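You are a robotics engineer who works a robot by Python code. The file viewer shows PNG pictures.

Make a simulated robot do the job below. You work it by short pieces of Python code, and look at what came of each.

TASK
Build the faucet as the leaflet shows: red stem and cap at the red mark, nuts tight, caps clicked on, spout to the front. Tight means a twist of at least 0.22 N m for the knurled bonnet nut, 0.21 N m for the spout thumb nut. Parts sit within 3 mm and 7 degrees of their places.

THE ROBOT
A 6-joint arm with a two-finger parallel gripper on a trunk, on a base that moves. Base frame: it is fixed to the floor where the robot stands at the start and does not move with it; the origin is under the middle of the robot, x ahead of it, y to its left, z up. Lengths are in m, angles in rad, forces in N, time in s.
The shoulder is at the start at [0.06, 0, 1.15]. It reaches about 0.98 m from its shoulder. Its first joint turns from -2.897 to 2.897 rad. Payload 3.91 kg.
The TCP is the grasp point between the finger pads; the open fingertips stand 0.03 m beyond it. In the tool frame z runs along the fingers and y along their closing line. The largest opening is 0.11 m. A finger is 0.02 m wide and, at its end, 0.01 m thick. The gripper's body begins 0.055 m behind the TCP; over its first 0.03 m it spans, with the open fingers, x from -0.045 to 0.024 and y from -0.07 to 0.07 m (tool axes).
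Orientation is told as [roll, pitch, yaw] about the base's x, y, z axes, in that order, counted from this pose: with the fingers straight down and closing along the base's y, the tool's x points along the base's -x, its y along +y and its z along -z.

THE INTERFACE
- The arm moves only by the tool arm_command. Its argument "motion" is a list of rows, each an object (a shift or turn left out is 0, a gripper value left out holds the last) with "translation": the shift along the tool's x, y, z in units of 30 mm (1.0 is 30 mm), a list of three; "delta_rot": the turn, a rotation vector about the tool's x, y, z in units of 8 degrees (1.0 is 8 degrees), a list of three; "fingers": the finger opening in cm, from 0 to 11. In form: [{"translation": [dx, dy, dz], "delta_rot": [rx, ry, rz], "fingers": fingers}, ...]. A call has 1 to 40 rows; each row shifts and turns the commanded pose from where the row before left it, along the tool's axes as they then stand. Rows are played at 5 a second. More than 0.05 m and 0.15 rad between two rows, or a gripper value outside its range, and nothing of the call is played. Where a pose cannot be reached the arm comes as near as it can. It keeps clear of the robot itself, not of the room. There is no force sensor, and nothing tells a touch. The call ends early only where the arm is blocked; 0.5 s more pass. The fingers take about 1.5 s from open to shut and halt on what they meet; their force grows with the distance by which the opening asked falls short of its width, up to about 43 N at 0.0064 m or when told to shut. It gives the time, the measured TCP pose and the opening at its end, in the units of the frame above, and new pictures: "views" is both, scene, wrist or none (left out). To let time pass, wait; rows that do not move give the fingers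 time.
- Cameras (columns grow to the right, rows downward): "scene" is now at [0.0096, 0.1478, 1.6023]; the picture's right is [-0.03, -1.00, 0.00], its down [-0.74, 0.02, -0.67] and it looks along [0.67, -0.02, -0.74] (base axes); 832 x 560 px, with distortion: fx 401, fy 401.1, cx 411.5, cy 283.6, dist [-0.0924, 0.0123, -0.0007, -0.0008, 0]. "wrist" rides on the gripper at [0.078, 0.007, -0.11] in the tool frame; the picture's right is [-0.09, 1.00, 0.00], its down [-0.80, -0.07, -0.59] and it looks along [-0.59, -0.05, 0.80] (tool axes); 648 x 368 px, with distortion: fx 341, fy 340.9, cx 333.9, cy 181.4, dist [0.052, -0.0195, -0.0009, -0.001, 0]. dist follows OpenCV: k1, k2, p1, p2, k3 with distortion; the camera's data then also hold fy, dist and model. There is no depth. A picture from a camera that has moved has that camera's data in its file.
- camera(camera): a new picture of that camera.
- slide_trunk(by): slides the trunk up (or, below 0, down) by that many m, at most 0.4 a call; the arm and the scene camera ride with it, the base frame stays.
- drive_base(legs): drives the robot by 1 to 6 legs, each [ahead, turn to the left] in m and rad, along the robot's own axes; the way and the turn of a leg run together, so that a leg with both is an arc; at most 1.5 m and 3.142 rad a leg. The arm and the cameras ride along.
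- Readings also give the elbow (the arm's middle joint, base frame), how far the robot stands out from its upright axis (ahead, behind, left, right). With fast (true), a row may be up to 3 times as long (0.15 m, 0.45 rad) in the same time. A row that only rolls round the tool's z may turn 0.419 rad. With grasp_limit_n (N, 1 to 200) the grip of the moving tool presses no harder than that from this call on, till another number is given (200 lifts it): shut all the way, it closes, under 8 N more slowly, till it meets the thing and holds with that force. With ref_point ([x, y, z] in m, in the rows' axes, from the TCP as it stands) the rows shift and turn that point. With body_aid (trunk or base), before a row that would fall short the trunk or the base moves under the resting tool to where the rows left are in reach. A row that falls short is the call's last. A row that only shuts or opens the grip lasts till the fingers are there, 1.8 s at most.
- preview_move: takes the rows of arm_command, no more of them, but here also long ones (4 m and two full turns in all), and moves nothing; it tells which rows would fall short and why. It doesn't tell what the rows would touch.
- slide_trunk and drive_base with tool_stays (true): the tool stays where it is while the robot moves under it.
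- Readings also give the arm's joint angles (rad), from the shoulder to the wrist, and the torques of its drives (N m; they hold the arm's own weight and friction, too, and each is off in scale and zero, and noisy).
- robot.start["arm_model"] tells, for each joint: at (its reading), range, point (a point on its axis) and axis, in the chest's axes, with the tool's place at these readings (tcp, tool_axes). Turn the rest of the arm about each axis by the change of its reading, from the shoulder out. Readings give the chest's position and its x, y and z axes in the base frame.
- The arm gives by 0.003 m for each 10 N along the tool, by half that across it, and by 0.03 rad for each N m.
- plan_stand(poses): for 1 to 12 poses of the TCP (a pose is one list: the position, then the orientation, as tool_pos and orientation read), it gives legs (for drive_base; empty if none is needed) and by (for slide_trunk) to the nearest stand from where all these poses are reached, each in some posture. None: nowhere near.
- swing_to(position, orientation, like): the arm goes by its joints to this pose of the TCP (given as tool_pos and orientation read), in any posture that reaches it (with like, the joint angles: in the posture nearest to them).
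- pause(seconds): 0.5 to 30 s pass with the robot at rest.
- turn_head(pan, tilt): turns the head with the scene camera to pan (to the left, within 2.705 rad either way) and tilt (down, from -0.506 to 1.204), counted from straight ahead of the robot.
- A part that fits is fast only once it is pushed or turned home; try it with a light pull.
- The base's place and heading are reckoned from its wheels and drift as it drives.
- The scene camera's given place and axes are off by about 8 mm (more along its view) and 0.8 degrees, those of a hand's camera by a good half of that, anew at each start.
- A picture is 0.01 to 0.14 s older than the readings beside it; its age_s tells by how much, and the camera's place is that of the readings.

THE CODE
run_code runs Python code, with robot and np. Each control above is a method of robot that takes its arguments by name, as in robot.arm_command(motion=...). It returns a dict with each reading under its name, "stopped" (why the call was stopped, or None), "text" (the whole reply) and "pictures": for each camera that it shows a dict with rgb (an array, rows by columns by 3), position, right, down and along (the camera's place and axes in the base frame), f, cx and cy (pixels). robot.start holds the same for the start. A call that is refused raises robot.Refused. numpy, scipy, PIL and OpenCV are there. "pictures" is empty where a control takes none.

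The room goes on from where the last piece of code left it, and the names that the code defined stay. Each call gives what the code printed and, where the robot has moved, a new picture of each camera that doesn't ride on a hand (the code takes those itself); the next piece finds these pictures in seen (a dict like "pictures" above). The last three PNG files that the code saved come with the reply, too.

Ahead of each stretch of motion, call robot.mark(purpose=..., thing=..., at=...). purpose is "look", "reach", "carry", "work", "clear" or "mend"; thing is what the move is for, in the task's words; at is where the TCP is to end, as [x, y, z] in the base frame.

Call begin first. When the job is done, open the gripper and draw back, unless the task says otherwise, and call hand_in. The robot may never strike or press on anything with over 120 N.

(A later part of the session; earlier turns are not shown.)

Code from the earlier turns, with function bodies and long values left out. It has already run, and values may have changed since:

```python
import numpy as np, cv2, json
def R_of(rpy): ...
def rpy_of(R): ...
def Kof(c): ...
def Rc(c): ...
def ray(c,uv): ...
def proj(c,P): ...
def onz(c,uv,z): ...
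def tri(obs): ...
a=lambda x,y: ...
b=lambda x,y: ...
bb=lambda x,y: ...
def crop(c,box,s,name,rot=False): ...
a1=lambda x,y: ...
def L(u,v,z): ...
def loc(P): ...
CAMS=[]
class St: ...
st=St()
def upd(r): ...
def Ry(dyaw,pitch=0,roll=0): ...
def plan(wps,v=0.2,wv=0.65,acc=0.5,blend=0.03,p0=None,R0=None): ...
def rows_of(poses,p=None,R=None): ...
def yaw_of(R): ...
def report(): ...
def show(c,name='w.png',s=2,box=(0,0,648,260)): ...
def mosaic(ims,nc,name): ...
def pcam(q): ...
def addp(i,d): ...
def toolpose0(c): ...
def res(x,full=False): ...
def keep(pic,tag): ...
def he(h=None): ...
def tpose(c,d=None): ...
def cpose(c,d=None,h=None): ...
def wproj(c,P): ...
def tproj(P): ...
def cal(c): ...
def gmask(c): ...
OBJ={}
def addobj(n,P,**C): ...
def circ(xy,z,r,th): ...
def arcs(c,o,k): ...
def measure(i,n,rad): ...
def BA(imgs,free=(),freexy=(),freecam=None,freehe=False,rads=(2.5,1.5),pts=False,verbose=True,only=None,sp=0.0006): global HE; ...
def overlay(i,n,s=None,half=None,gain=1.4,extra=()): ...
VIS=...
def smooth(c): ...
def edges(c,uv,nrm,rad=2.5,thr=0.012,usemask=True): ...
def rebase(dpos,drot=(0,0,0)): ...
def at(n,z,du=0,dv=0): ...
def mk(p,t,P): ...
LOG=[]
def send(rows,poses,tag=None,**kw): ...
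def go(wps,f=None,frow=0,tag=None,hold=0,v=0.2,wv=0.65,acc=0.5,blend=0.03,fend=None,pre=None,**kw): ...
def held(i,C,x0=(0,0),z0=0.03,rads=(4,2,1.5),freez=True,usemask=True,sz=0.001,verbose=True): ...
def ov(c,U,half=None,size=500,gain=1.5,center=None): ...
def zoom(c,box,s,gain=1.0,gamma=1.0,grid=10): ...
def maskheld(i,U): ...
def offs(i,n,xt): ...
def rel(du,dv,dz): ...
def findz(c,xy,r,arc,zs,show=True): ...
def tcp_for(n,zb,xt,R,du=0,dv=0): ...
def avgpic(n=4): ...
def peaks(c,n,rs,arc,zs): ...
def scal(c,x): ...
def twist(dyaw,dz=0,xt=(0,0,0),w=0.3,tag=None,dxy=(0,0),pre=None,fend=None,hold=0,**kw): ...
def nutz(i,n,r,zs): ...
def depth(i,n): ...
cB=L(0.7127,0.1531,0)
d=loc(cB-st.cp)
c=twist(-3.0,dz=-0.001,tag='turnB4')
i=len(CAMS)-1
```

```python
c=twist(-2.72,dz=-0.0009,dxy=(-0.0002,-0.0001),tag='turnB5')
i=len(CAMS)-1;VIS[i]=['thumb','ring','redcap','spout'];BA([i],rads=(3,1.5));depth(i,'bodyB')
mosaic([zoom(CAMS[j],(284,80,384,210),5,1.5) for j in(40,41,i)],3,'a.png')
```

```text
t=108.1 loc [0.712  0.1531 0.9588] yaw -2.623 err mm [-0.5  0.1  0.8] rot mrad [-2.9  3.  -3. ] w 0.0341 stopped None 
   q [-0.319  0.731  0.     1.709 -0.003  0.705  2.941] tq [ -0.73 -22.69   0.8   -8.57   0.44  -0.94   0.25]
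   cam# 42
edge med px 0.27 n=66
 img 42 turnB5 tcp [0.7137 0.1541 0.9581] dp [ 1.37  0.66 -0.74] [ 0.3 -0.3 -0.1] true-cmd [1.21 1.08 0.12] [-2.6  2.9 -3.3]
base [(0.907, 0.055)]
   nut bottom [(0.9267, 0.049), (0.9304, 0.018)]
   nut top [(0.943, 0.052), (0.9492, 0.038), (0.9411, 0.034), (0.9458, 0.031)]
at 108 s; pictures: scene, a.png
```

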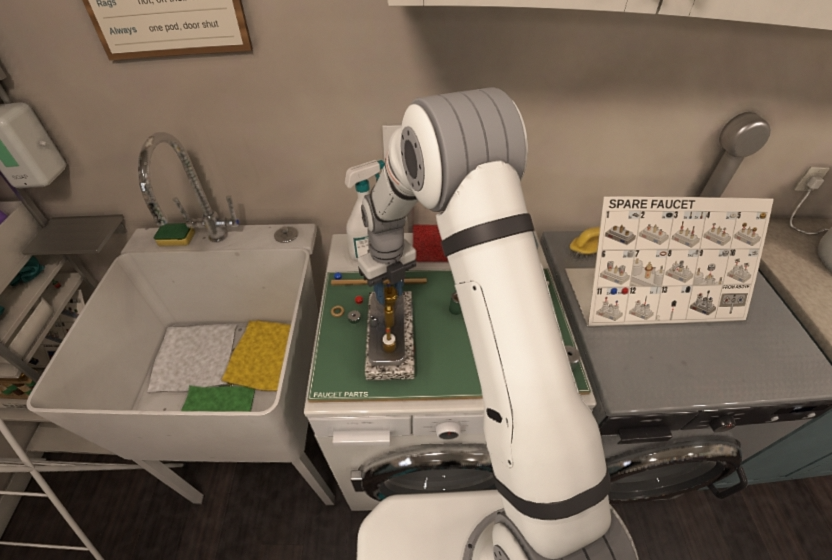

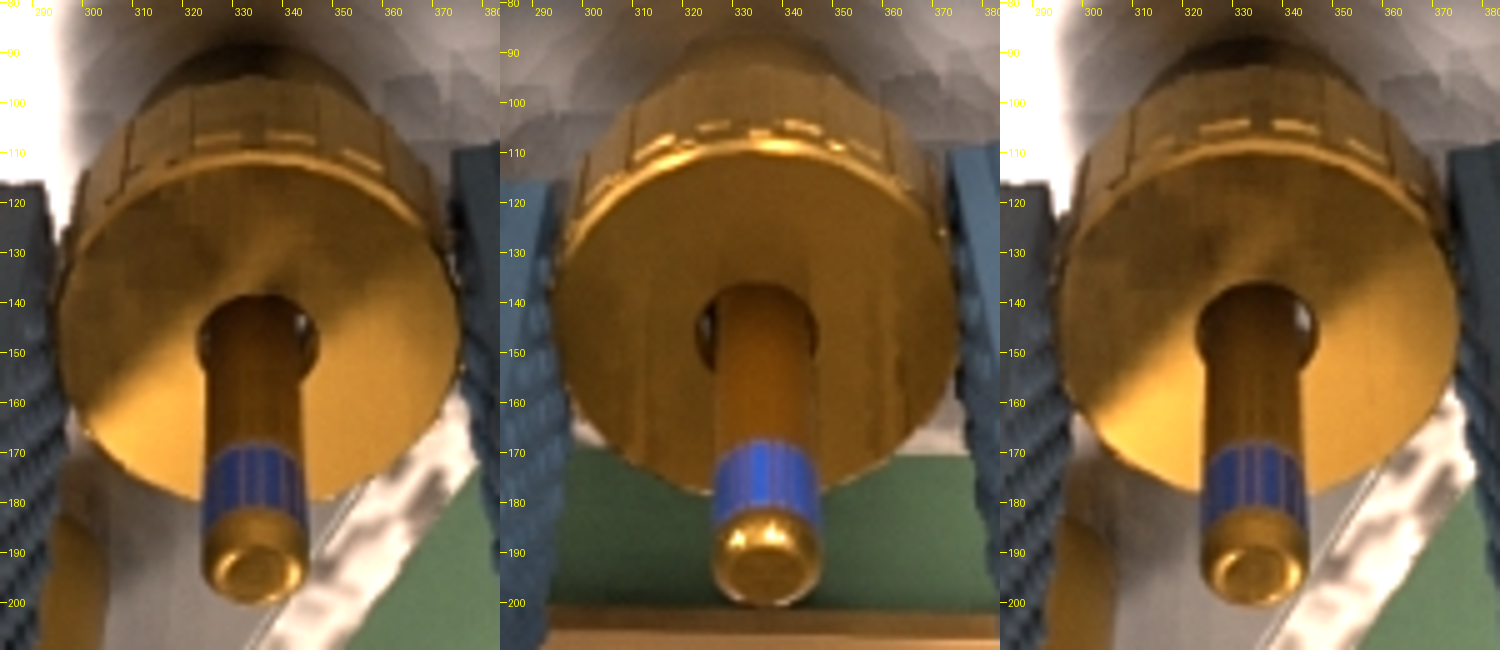

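```python
twist(5.72,w=0.4,pre=4.5,fend=0)
c=twist(-1.9,dz=-0.0004,tag='turnB6')
mosaic([zoom(CAMS[j],(284,80,384,210),5,1.5) for j in(42,len(CAMS)-1)],3,'a.png')
```

```text
t=113.3 loc [0.7141 0.1534 0.9588] yaw 3.104 err mm [1.6 0.4 0.8] rot mrad [-1.9  2.1  4.2] w 0.0341 stopped None 
   q [-0.318  0.733  0.     1.707  0.     0.703 -2.787] tq [  0.41 -22.57   0.7   -7.88   0.28  -0.43   0.07]
t=115.4 loc [0.7129 0.1522 0.9569] yaw 1.193 err mm [ 0.4 -0.8 -0.7] rot mrad [ 1.7  1.5 -7. ] w 0.0341 stopped None 
   q [-0.318  0.733  0.     1.71   0.003  0.7   -0.88 ] tq [ -1.26 -22.36   0.52  -8.04   0.69  -0.39   0.24]
   cam# 43
at 115 s; pictures: scene, a.png
```

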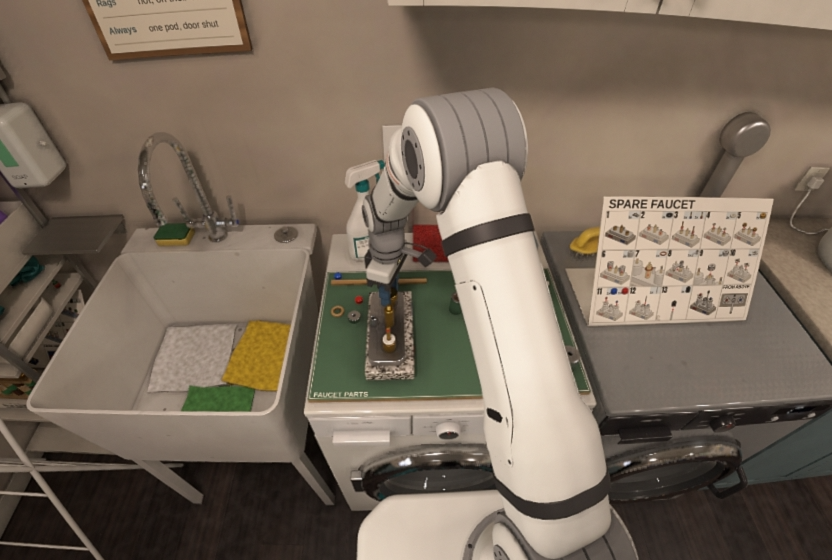

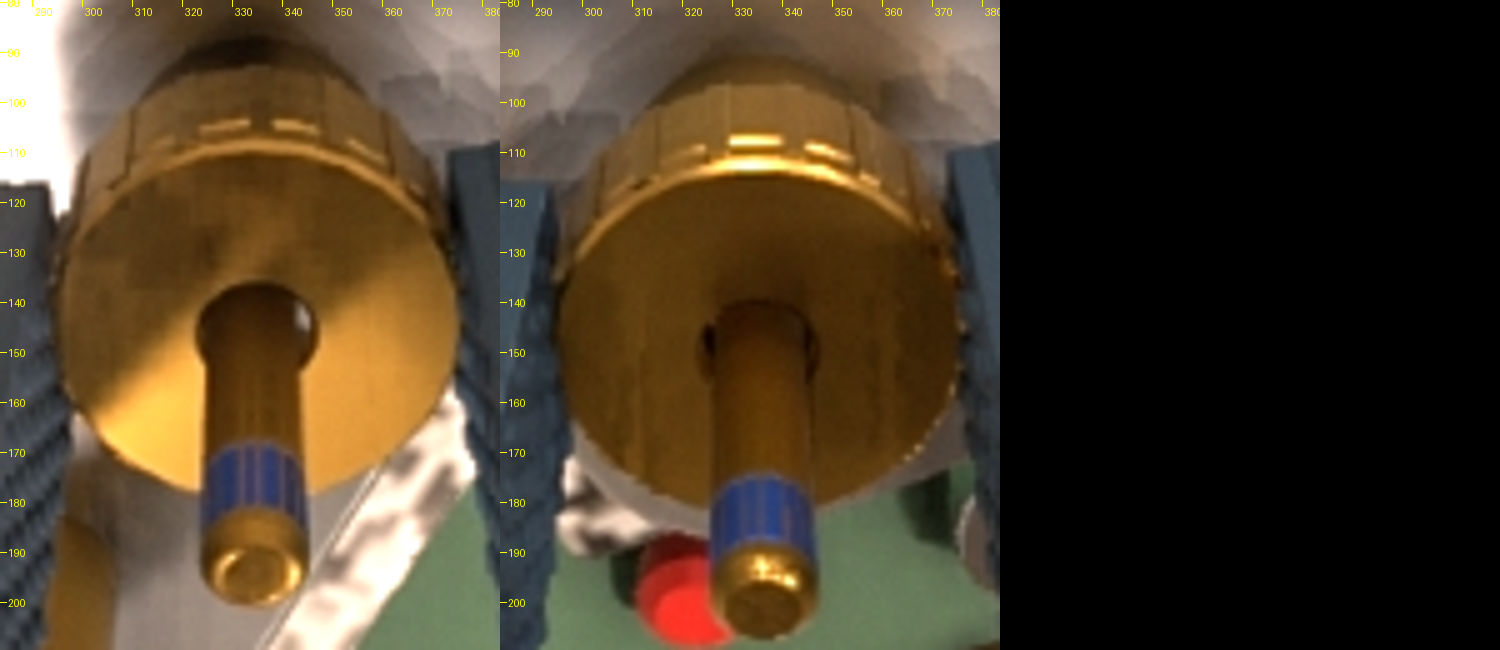

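```python
def twist_to(dyaw,C,xt,dz=0,**kw):
    "turn with the held point xt ending on the commanded centre C"
    d=loc(C-(st.cp+st.cR@np.array(xt,float)));return twist(dyaw,dz=dz,xt=xt,dxy=d[:2],**kw)
cB=L(0.7126,0.1529,0)
c=twist_to(-1.9,cB,(-0.0012,0,0),dz=-0.0004,tag='turnB7')
i=len(CAMS)-1;VIS[i]=['oring','redcap','ring'];BA([i],rads=(3,1.5));depth(i,'bodyB')
mosaic([zoom(CAMS[j],(284,80,384,210),5,1.5) for j in(43,len(CAMS)-1)],3,'a.png')
```

```text
t=117.3 loc [0.7139 0.1545 0.9585] yaw -0.700 err mm [2.2 0.8 1.3] rot mrad [-0.5 -2.2  0. ] w 0.0341 stopped None 
   q [-0.319  0.733  0.     1.714 -0.002  0.695  1.018] tq [  0.29 -23.04   0.82  -7.65   0.23  -0.44   0.27]
   cam# 44
edge med px 0.20 n=107
 img 44 turnB7 tcp [0.713  0.1542 0.9586] dp [-0.64  0.46  0.01] [-0.2  0.3  0.5] true-cmd [1.28 0.48 1.42] [-1.  -1.2 -0.2]
base [(0.9079, 0.034), (0.9033, 0.015)]
   nut bottom [(0.9273, 0.063), (0.9213, 0.026), (0.9334, 0.003)]
   nut top [(0.9428, 0.093), (0.947, 0.042), (0.9358, 0.017)]
at 117 s; pictures: scene, a.png
```

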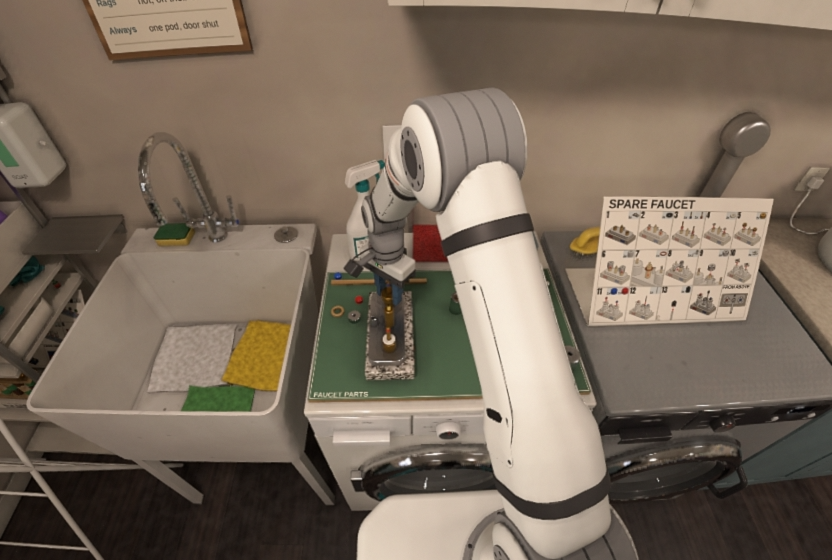

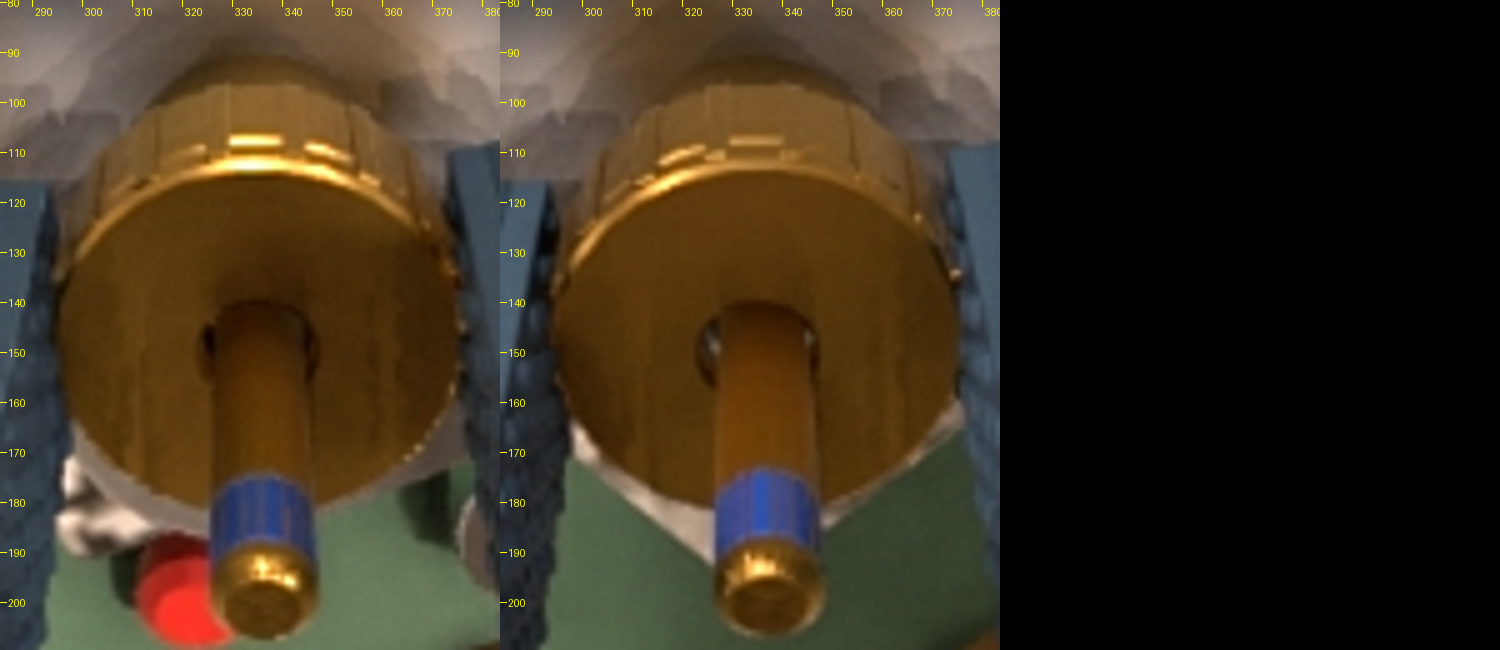

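```python
c=twist_to(-1.9,cB,(-0.0012,0,0),dz=-0.0004,tag='turnB8')
i=len(CAMS)-1;VIS[i]=['thumb','spout'];BA([i],rads=(3,1.5));depth(i,'bodyB')
mosaic([zoom(CAMS[j],(284,80,384,210),5,1.5) for j in(42,44,len(CAMS)-1)],3,'a.png')
```

```text
t=119.2 loc [0.7145 0.154  0.957 ] yaw -2.600 err mm [0.9 0.5 0.2] rot mrad [-1.5  2.6  0. ] w 0.0341 stopped None 
   q [-0.318  0.737  0.     1.705  0.002  0.702  2.918] tq [ -0.34 -23.26   0.59  -9.37   0.62  -1.22   0.2 ]
   cam# 45
edge med px 0.23 n=65
 img 45 turnB8 tcp [0.7154 0.1546 0.9565] dp [0.47 1.02 0.09] [ 0.1 -0.2 -0.2] true-cmd [ 1.73  1.1  -0.33] [-0.9  3.  -0.8]
base [(0.9067, 0.062)]
   nut bottom [(0.925, 0.05), (0.9274, 0.017)]
   nut top [(0.9415, 0.051), (0.9483, 0.031), (0.9446, 0.029)]
at 119 s; pictures: scene, a.png
```

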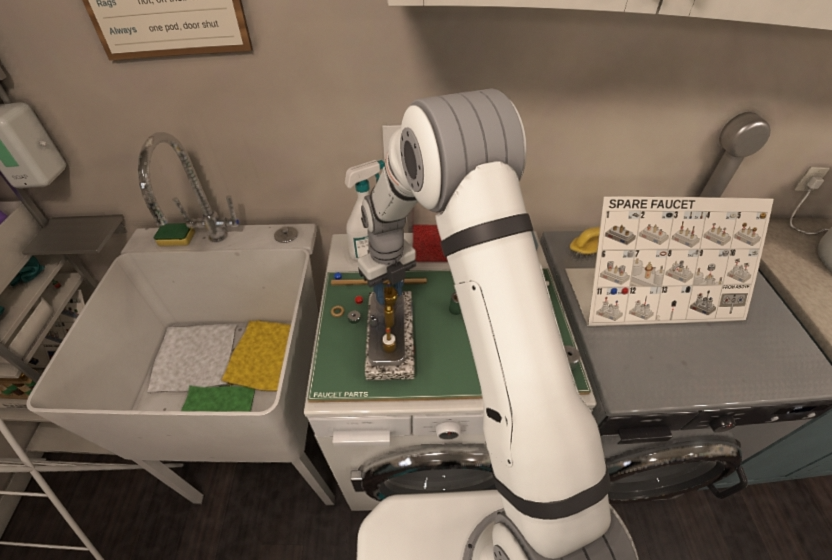

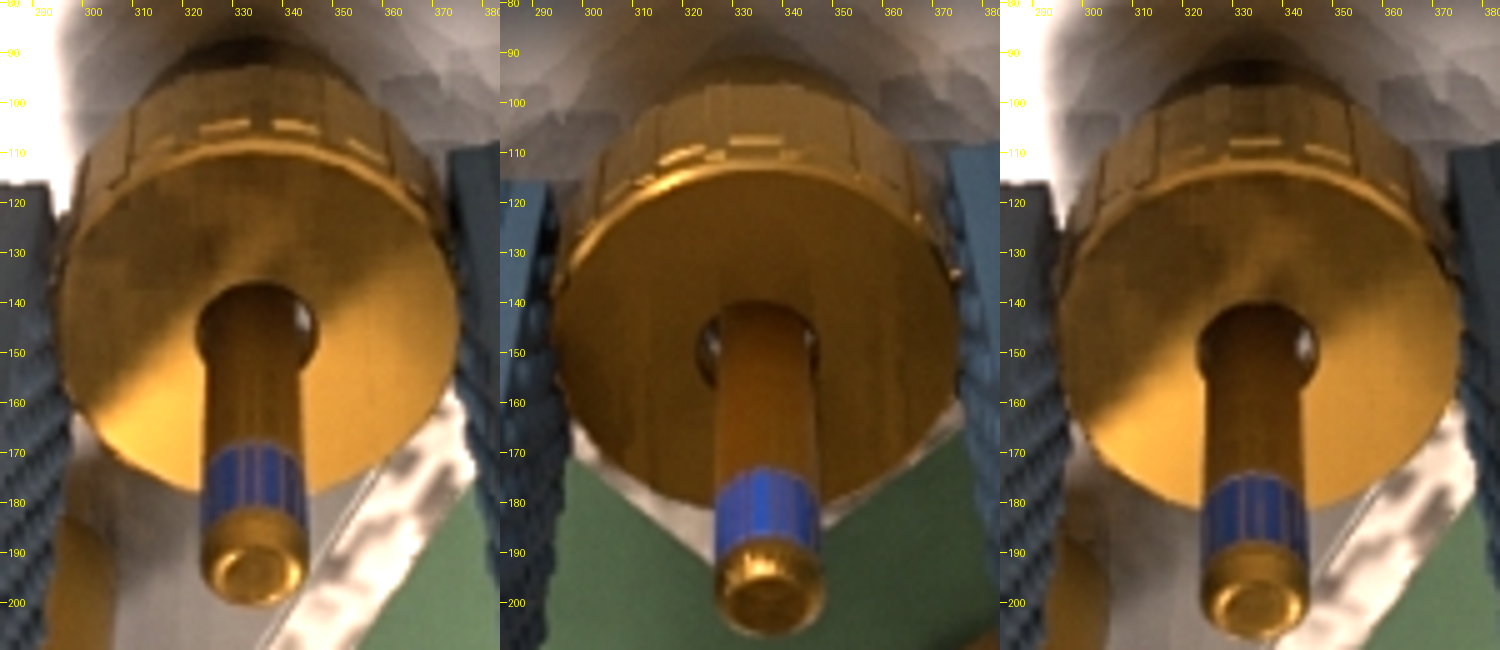

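```python
xt=(-0.0007,0,0)
twist_to(5.7,cB,xt,w=0.4,pre=4.5,fend=0)
for k in range(3):
    c=twist_to(-1.9,cB,xt,dz=-0.0004,tag='turnB9')
    if st.tq[6]>0.32: break
i=len(CAMS)-1;VIS[i]=['thumb','spout','ring','redcap'];BA([i],rads=(3,1.5));depth(i,'bodyB')
mosaic([zoom(CAMS[j],(284,80,384,210),5,1.5) for j in range(46,i+1)],3,'a.png')
```

```text
t=124.6 loc [0.714  0.1537 0.9568] yaw 3.101 err mm [ 0.7  0.8 -0. ] rot mrad [-0.  -1.   1.2] w 0.0355 stopped None 
   q [-0.318  0.735  0.     1.71  -0.002  0.696 -2.784] tq [ -0.03 -23.     0.67  -7.42   0.02  -0.54   0.21]
t=126.6 loc [0.7132 0.1535 0.9573] yaw 1.201 err mm [0.8 1.3 0.9] rot mrad [1.7 1.5 1. ] w 0.0353 stopped None 
   q [-0.316  0.735  0.     1.712  0.003  0.695 -0.89 ] tq [  1.82 -22.85   0.77  -7.51   0.08  -0.25   0.28]
   cam# 46
t=128.6 loc [0.7118 0.1543 0.9557] yaw -0.698 err mm [-0.2  1.  -0.3] rot mrad [-1.3 -1.5  2. ] w 0.0355 stopped None 
   q [-0.321  0.735  0.     1.716 -0.003  0.691  1.021] tq [  0.96 -22.89   0.67  -7.16   0.05  -0.45   0.37]
   cam# 47
edge med px 0.12 n=41
 img 47 turnB9 tcp [0.7116 0.1554 0.9563] dp [0.11 0.34 0.14] [ 0.1 -0.1  0. ] true-cmd [-0.43  2.01  0.26] [-2.2 -2.2  1.9]
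base [(0.9077, 0.033), (0.9044, 0.021)]
   nut bottom [(0.9258, 0.069)]
   nut top [(0.941, 0.105), (0.9448, 0.034), (0.9474, 0.021), (0.9366, 0.017)]
at 129 s; pictures: scene, a.png
```

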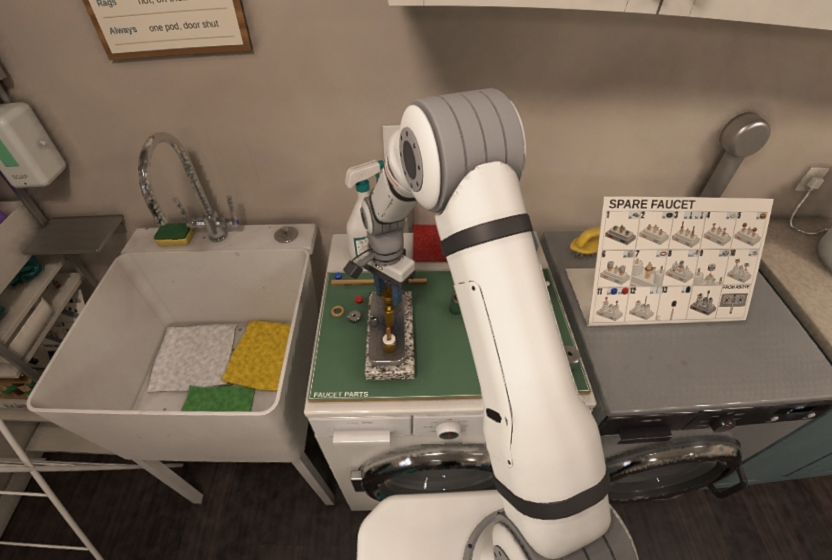

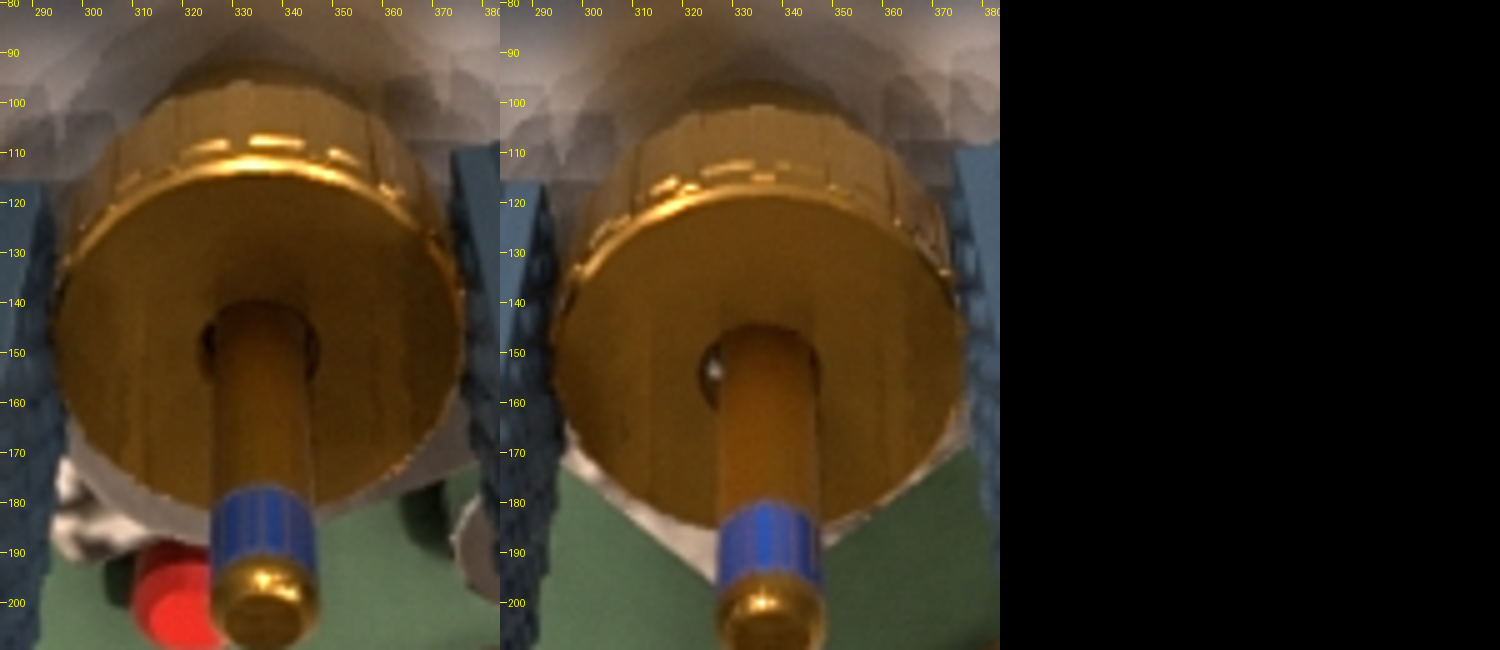

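```python
xt=(-0.003,0,0)
d=loc(cB-(st.cp+st.cR@np.array(xt)))
print(d)
c=twist(-0.3,xt=xt,dxy=d[:2],w=0.08,pre=0,grasp_limit_n=26,tag='tightB')
i=len(CAMS)-1
mosaic([zoom(CAMS[j],(284,80,384,210),5,1.5) for j in (47,i)],3,'a.png')
```

```text
[-0.0018  0.0015 -0.956 ]
t=130.4 loc [0.712  0.156  0.9558] yaw -1.002 err mm [ 1.   0.6 -0.2] rot mrad [ 1.9 -1.1 -2. ] w 0.0342 stopped None 
   q [-0.323  0.735  0.     1.714  0.003  0.693  1.319] tq [ -0.01 -22.55   0.7   -7.66  -0.03   0.01   0.02]
   cam# 48
at 130 s; pictures: scene, a.png
```

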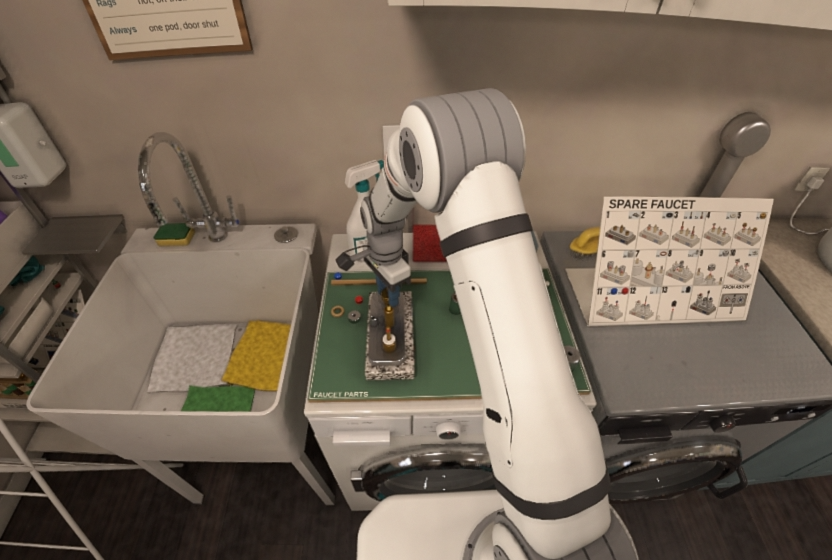

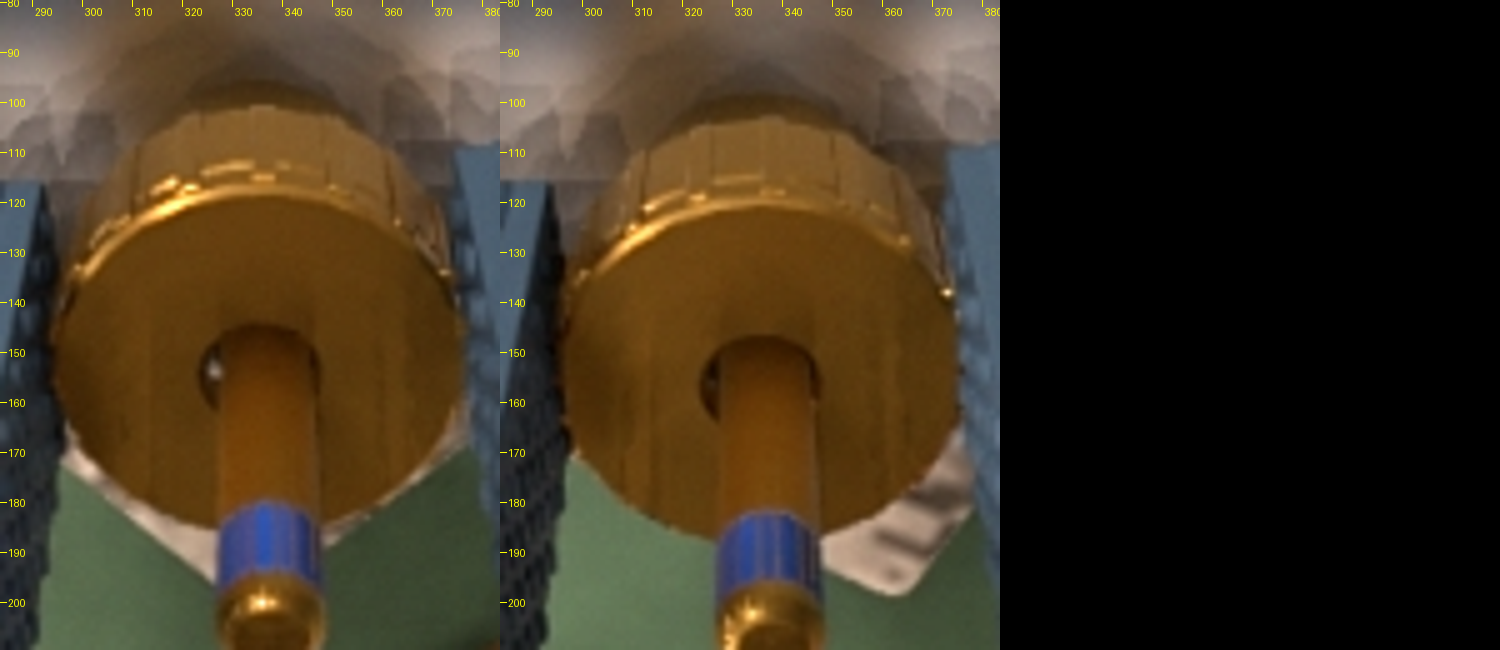

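```python
print('baseline q7',np.mean([e['tq'][6] for e in LOG[:40]]),np.std([e['tq'][6] for e in LOG[:40]]))
xt=(-0.004,0,0)
c=twist(-0.02,xt=xt,pre=0,grasp_limit_n=45,tag='tightB2')
for k in range(2):
    if st.tq[6]>0.5: break
    c=twist(-0.02,xt=xt,tag='tightB2')
i=len(CAMS)-1
mosaic([zoom(CAMS[j],(284,80,384,210),5,1.5) for j in range(48,i+1)][-3:],3,'a.png')
```

```text
baseline q7 0.17550000000000002 0.032167530212933663
t=131.3 loc [0.712  0.156  0.9558] yaw -1.009 err mm [ 1.   0.6 -0.2] rot mrad [ 1.9 -1.2 11. ] w 0.0342 stopped None 
   q [-0.323  0.735  0.     1.714  0.003  0.693  1.328] tq [  0.39 -22.4    0.74  -7.28   0.41  -0.25   0.54]
   cam# 49
at 131 s; pictures: scene, a.png
```

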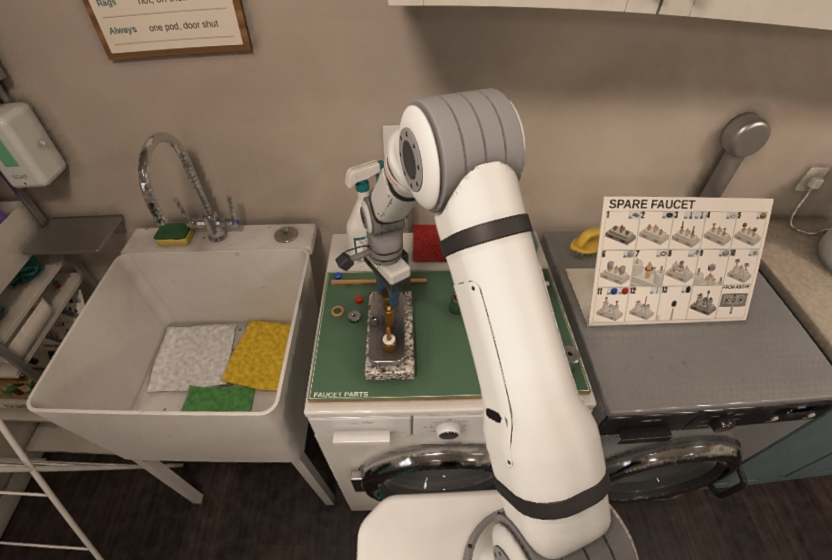

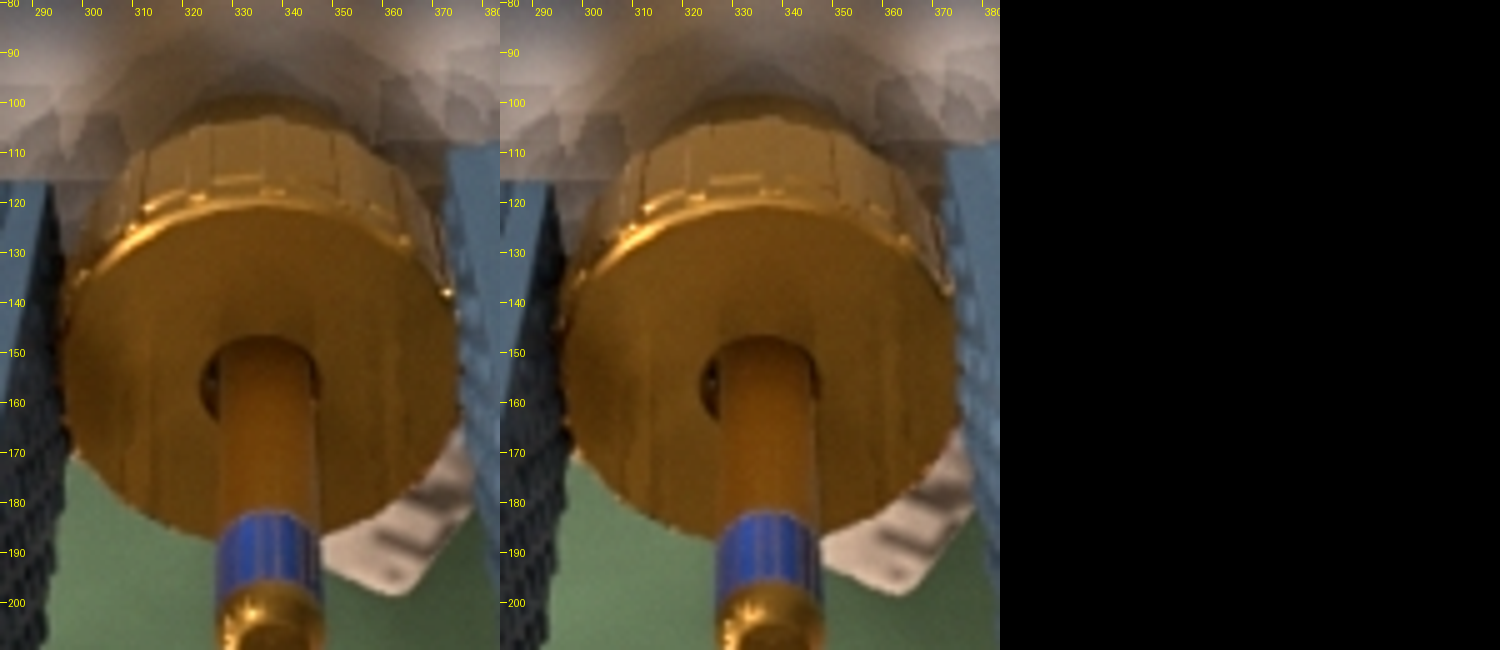

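```python
mk('clear','bonnet nut on the blue stem',rel(0,0,0.065))
go([(rel(0,0,0.004),None)],pre=4.7,v=0.05)
mk('reach','knurled bonnet nut (right)',at('nutA',0.895))
c=go([(rel(0,0,0.062),None),(at('nutA',1.005,0.003,0.03),Ry(1.0)),(at('nutA',0.975),None),(at('nutA',0.93),None)],tag='hoverNA',blend=0.03,v=0.17,acc=0.8)
i=len(CAMS)-1;VIS[i]=['nutA','oring','spout'];BA([i],freexy=['nutA'],rads=(4,1.5));offs(i,'nutA',[0,0,0.025])
show(c);overlay(i,'nutA',600,half=55).save('a.png')
```

```text
t=132.5 loc [0.7119 0.1561 0.9604] yaw -1.020 err mm [0.9 0.6 0.4] rot mrad [ 2.6  1.6 -0. ] w 0.0472 stopped None 
   q [-0.323  0.726  0.     1.716  0.003  0.7    1.337] tq [ -0.05 -22.88   0.69  -7.52   0.2   -0.2    0.21]
t=137.7 loc [ 0.6586 -0.1868  0.9292] yaw 1.000 err mm [-0.6 -0.4 -0.8] rot mrad [0. 0. 0.] w 0.0472 stopped None 
   q [ 0.33   0.695  0.     1.909 -0.002  0.536 -1.326] tq [ -0.01 -20.67   0.71  -6.85   0.12  -0.4    0.21]
   cam# 50
edge med px 0.23 n=59
 img 50 hoverNA tcp [ 0.659  -0.1867  0.9287] dp [ 0.   -0.   -0.17] [ 0. -0. -0.] true-cmd [-0.19 -0.36 -1.26] [-0.4 -0.8 -1.7]
  nutA [ 0.6599 -0.1869] sd [0.62 0.66] {'t': (0.8761, 17.77), 'i': (0.8761, 4.65)}
to nutA need mm [ 0.89 -0.17] point z 0.9037
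at 138 s; pictures: scene, w.png, a.png
```

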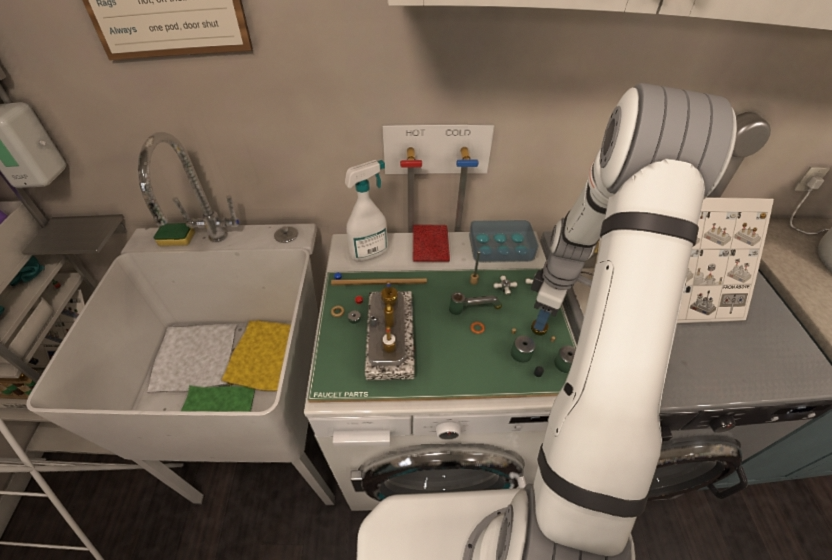

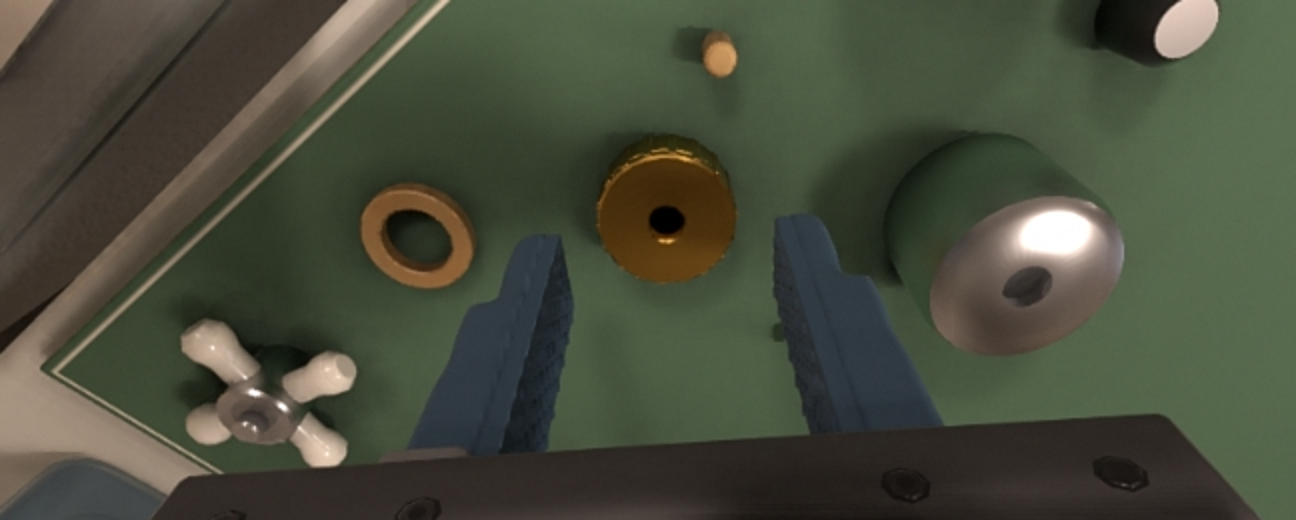

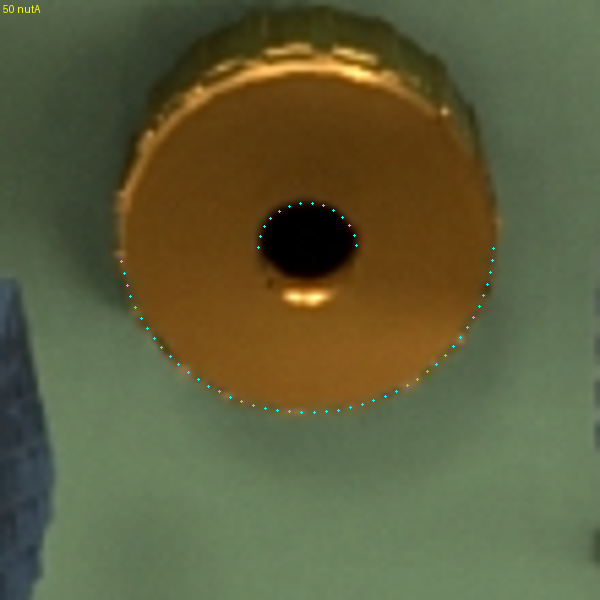

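```python
c=go([(st.cp*[1,1,0]+L(0.0007,-0.0002,0.8935),None)],v=0.07,fend=0,grasp_limit_n=14,tag='gripNA')
i=len(CAMS)-1
NUT={'t':(0.0148,0.0177,'far'),'i':(0.0148,0.0051,'near')}
xn,U=held(i,NUT,x0=(0,0),z0=0.0325,freez=False)
a_=ov(c,U,50,700,1.3)
Rg=Ry(3.2)
mk('carry','bonnet nut onto the red stem',tcp_for('bodyR',0.93,xn,Rg))
c=go([(rel(0,0,0.06),None),(rel(-0.015,0.06,0.135),Ry(1.4)),(tcp_for('topR',1.005,xn,Rg,0.002,-0.02),Rg),(tcp_for('topR',0.997,xn,Rg,-0.0007),None),(tcp_for('topR',0.980,xn,Rg,-0.0007),None)],tag='nOverR',blend=0.03,v=0.17,acc=0.8)
i=len(CAMS)-1
x,U=held(i,NUT,x0=xn[:2],z0=xn[2],freez=False)
show(c);mosaic([a_,ov(c,U,50,700,1.1,center=np.array([334,120]))],2,'a.png')
```

```text
t=140.3 loc [ 0.6598 -0.1857  0.8933] yaw 1.000 err mm [-0.2  0.9 -0.2] rot mrad [-0.8  0.5 -0. ] w 0.0354 stopped None 
   q [ 0.326  0.771  0.     1.895 -0.002  0.475 -1.323] tq [  0.09 -22.31   0.77  -5.93   0.14  -0.38   0.17]
   cam# 51
held (tool mm) [ 0.07 -0.23 32.5 ] n 60 res 0.29
t=145.6 loc [0.5944 0.1545 1.0117] yaw -3.086 err mm [ 0.6 -0.2 -0.8] rot mrad [ 1.1 -1.9 -2.8] w 0.0354 stopped None 
   q [-0.401  0.44   0.     2.079  0.003  0.621 -2.8  ] tq [  0.49 -17.51   0.64  -6.68   0.23  -0.34   0.11]
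   cam# 52
held (tool mm) [ 0.37  0.07 32.5 ] n 63 res 0.44
at 146 s; pictures: scene, w.png, a.png
```

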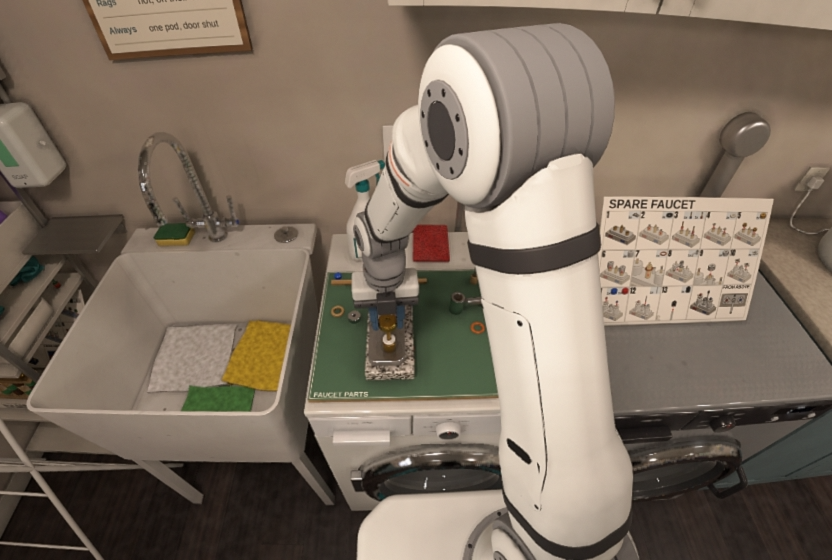

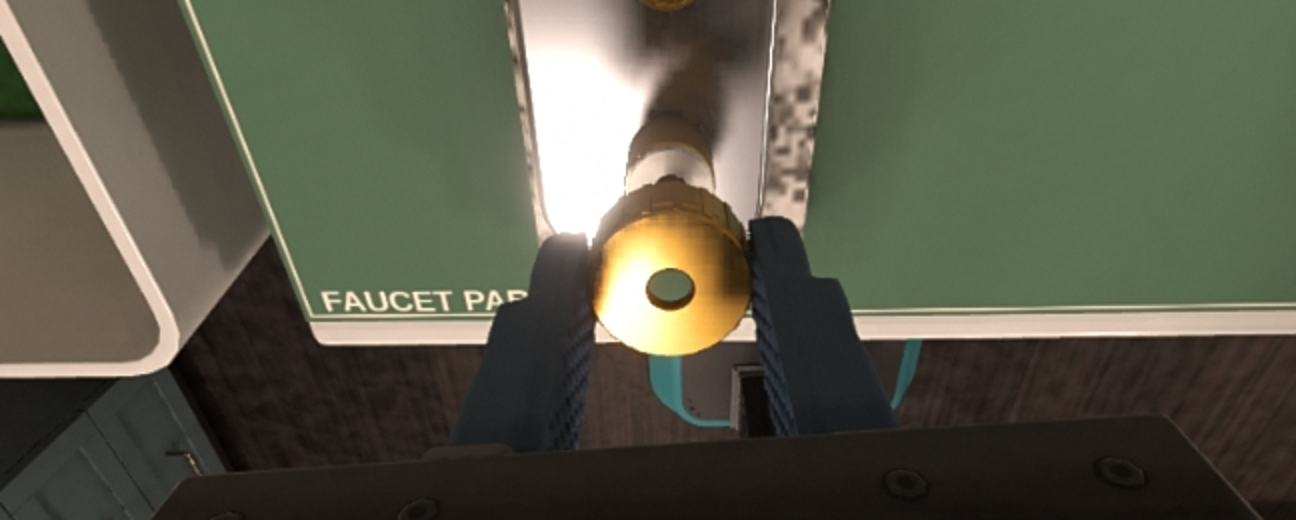

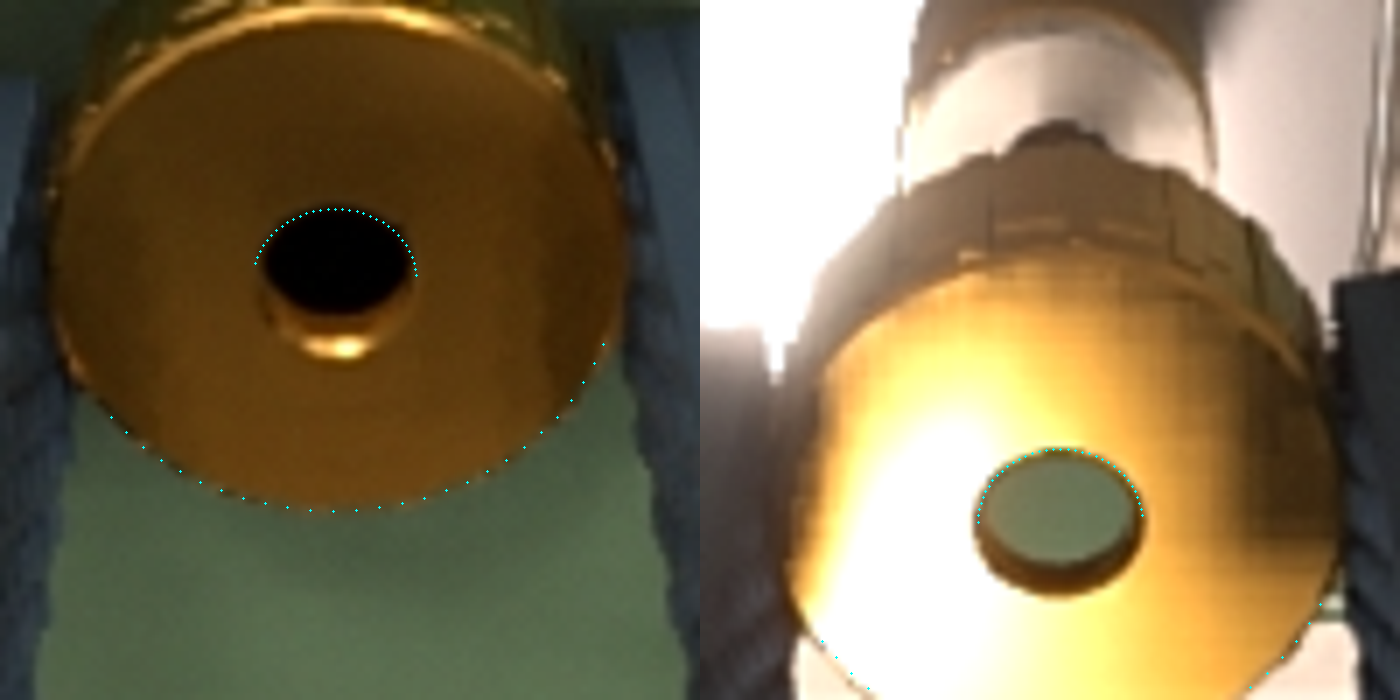

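```python
for n,m in(('footR','bodyR'),('footB','bodyB')): addobj(n,at(m,0),f=(0.9076,0.013,'near'),w=(0.936,0.0044,'near'))
for j,n in((35,'footB'),(52,'footR')):
    c=CAMS[j];dp0=c['dp'].copy();v0=VIS.get(j);maskheld(j,np.r_[U,[[300,110],[334,92],[368,108]]]);VIS[j]=[n];BA([j],rads=(3,1.5),sp=0.001);d,z=offs(j,n,xn)
    if j==35: c['dp']=dp0;VIS[j]=v0
mosaic([overlay(35,'footB',600),overlay(52,'footR',600)],2,'a.png')
```

```text
edge med px 0.19 n=34
 img 35 nOverB tcp [0.7164 0.1533 1.0146] dp [ 0.23 -0.33 -0.48] [0. 0. 0.] true-cmd [ 2.57 -0.6  -1.17] [ 3.1 -0.4 -1.5]
to footB need mm [-2.31 -0.22] point z 0.9821
edge med px 0.43 n=31
 img 52 nOverR tcp [0.595  0.1554 1.0117] dp [0.16 0.49 0.06] [ 0.1 -0.1 -0. ] true-cmd [ 1.16  0.73 -0.77] [ 2.2 -0.9 -3. ]
to footR need mm [-0.73 -0.65] point z 0.9792
at 146 s; pictures: a.png
```

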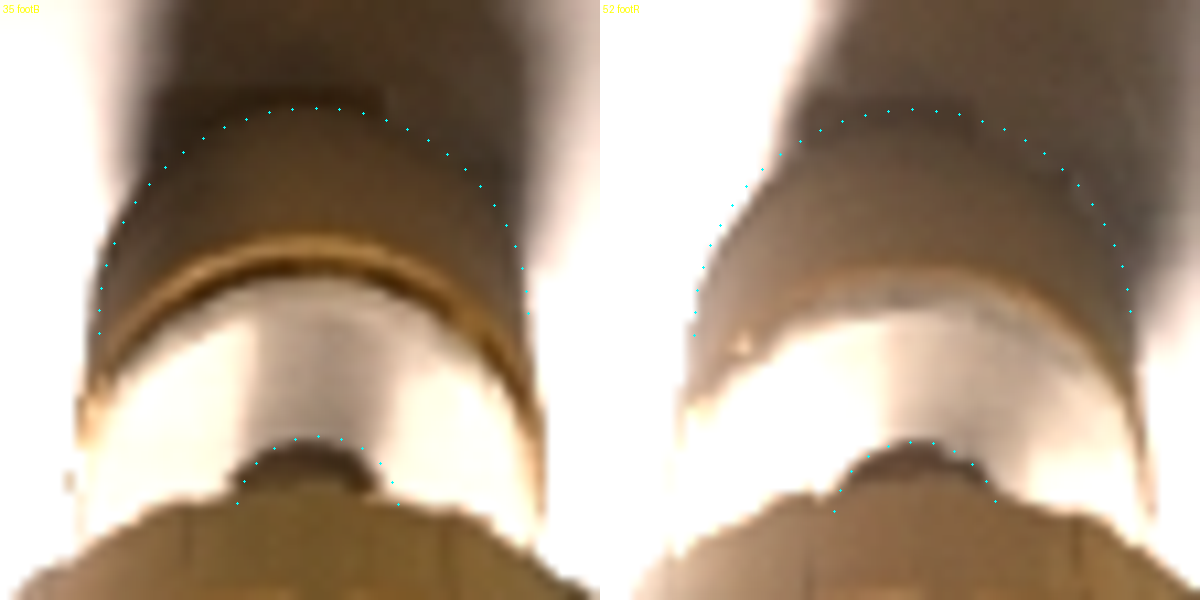

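```python
p0=rel(-0.0005,-0.0006,0)*[1,1,0]
c=go([(p0+[0,0,1.003],None),(p0+[0,0,0.972],None),(p0+[0,0,0.9608],None)],v=0.04,acc=0.8,blend=0.003,tag='nSetR')
i=len(CAMS)-1
x,U=held(i,NUT,x0=xn[:2],z0=xn[2],freez=False)
mosaic([zoom(CAMS[j],(284,70,384,210),5,1.2) for j in (37,i)],2,'a.png');show(c)
```

```text
t=148.2 loc [0.5934 0.1551 0.9608] yaw -3.086 err mm [0.1 1.1 0. ] rot mrad [ 1.1 -0.9 -2.8] w 0.0355 stopped None 
   q [-0.403  0.546  0.     2.096  0.003  0.499 -2.8  ] tq [  0.46 -17.37   0.59  -7.2    0.06  -0.87   0.2 ]
   cam# 53
held (tool mm) [-0.05  1.26 32.5 ] n 32 res 0.43
at 148 s; pictures: scene, a.png, w.png
```

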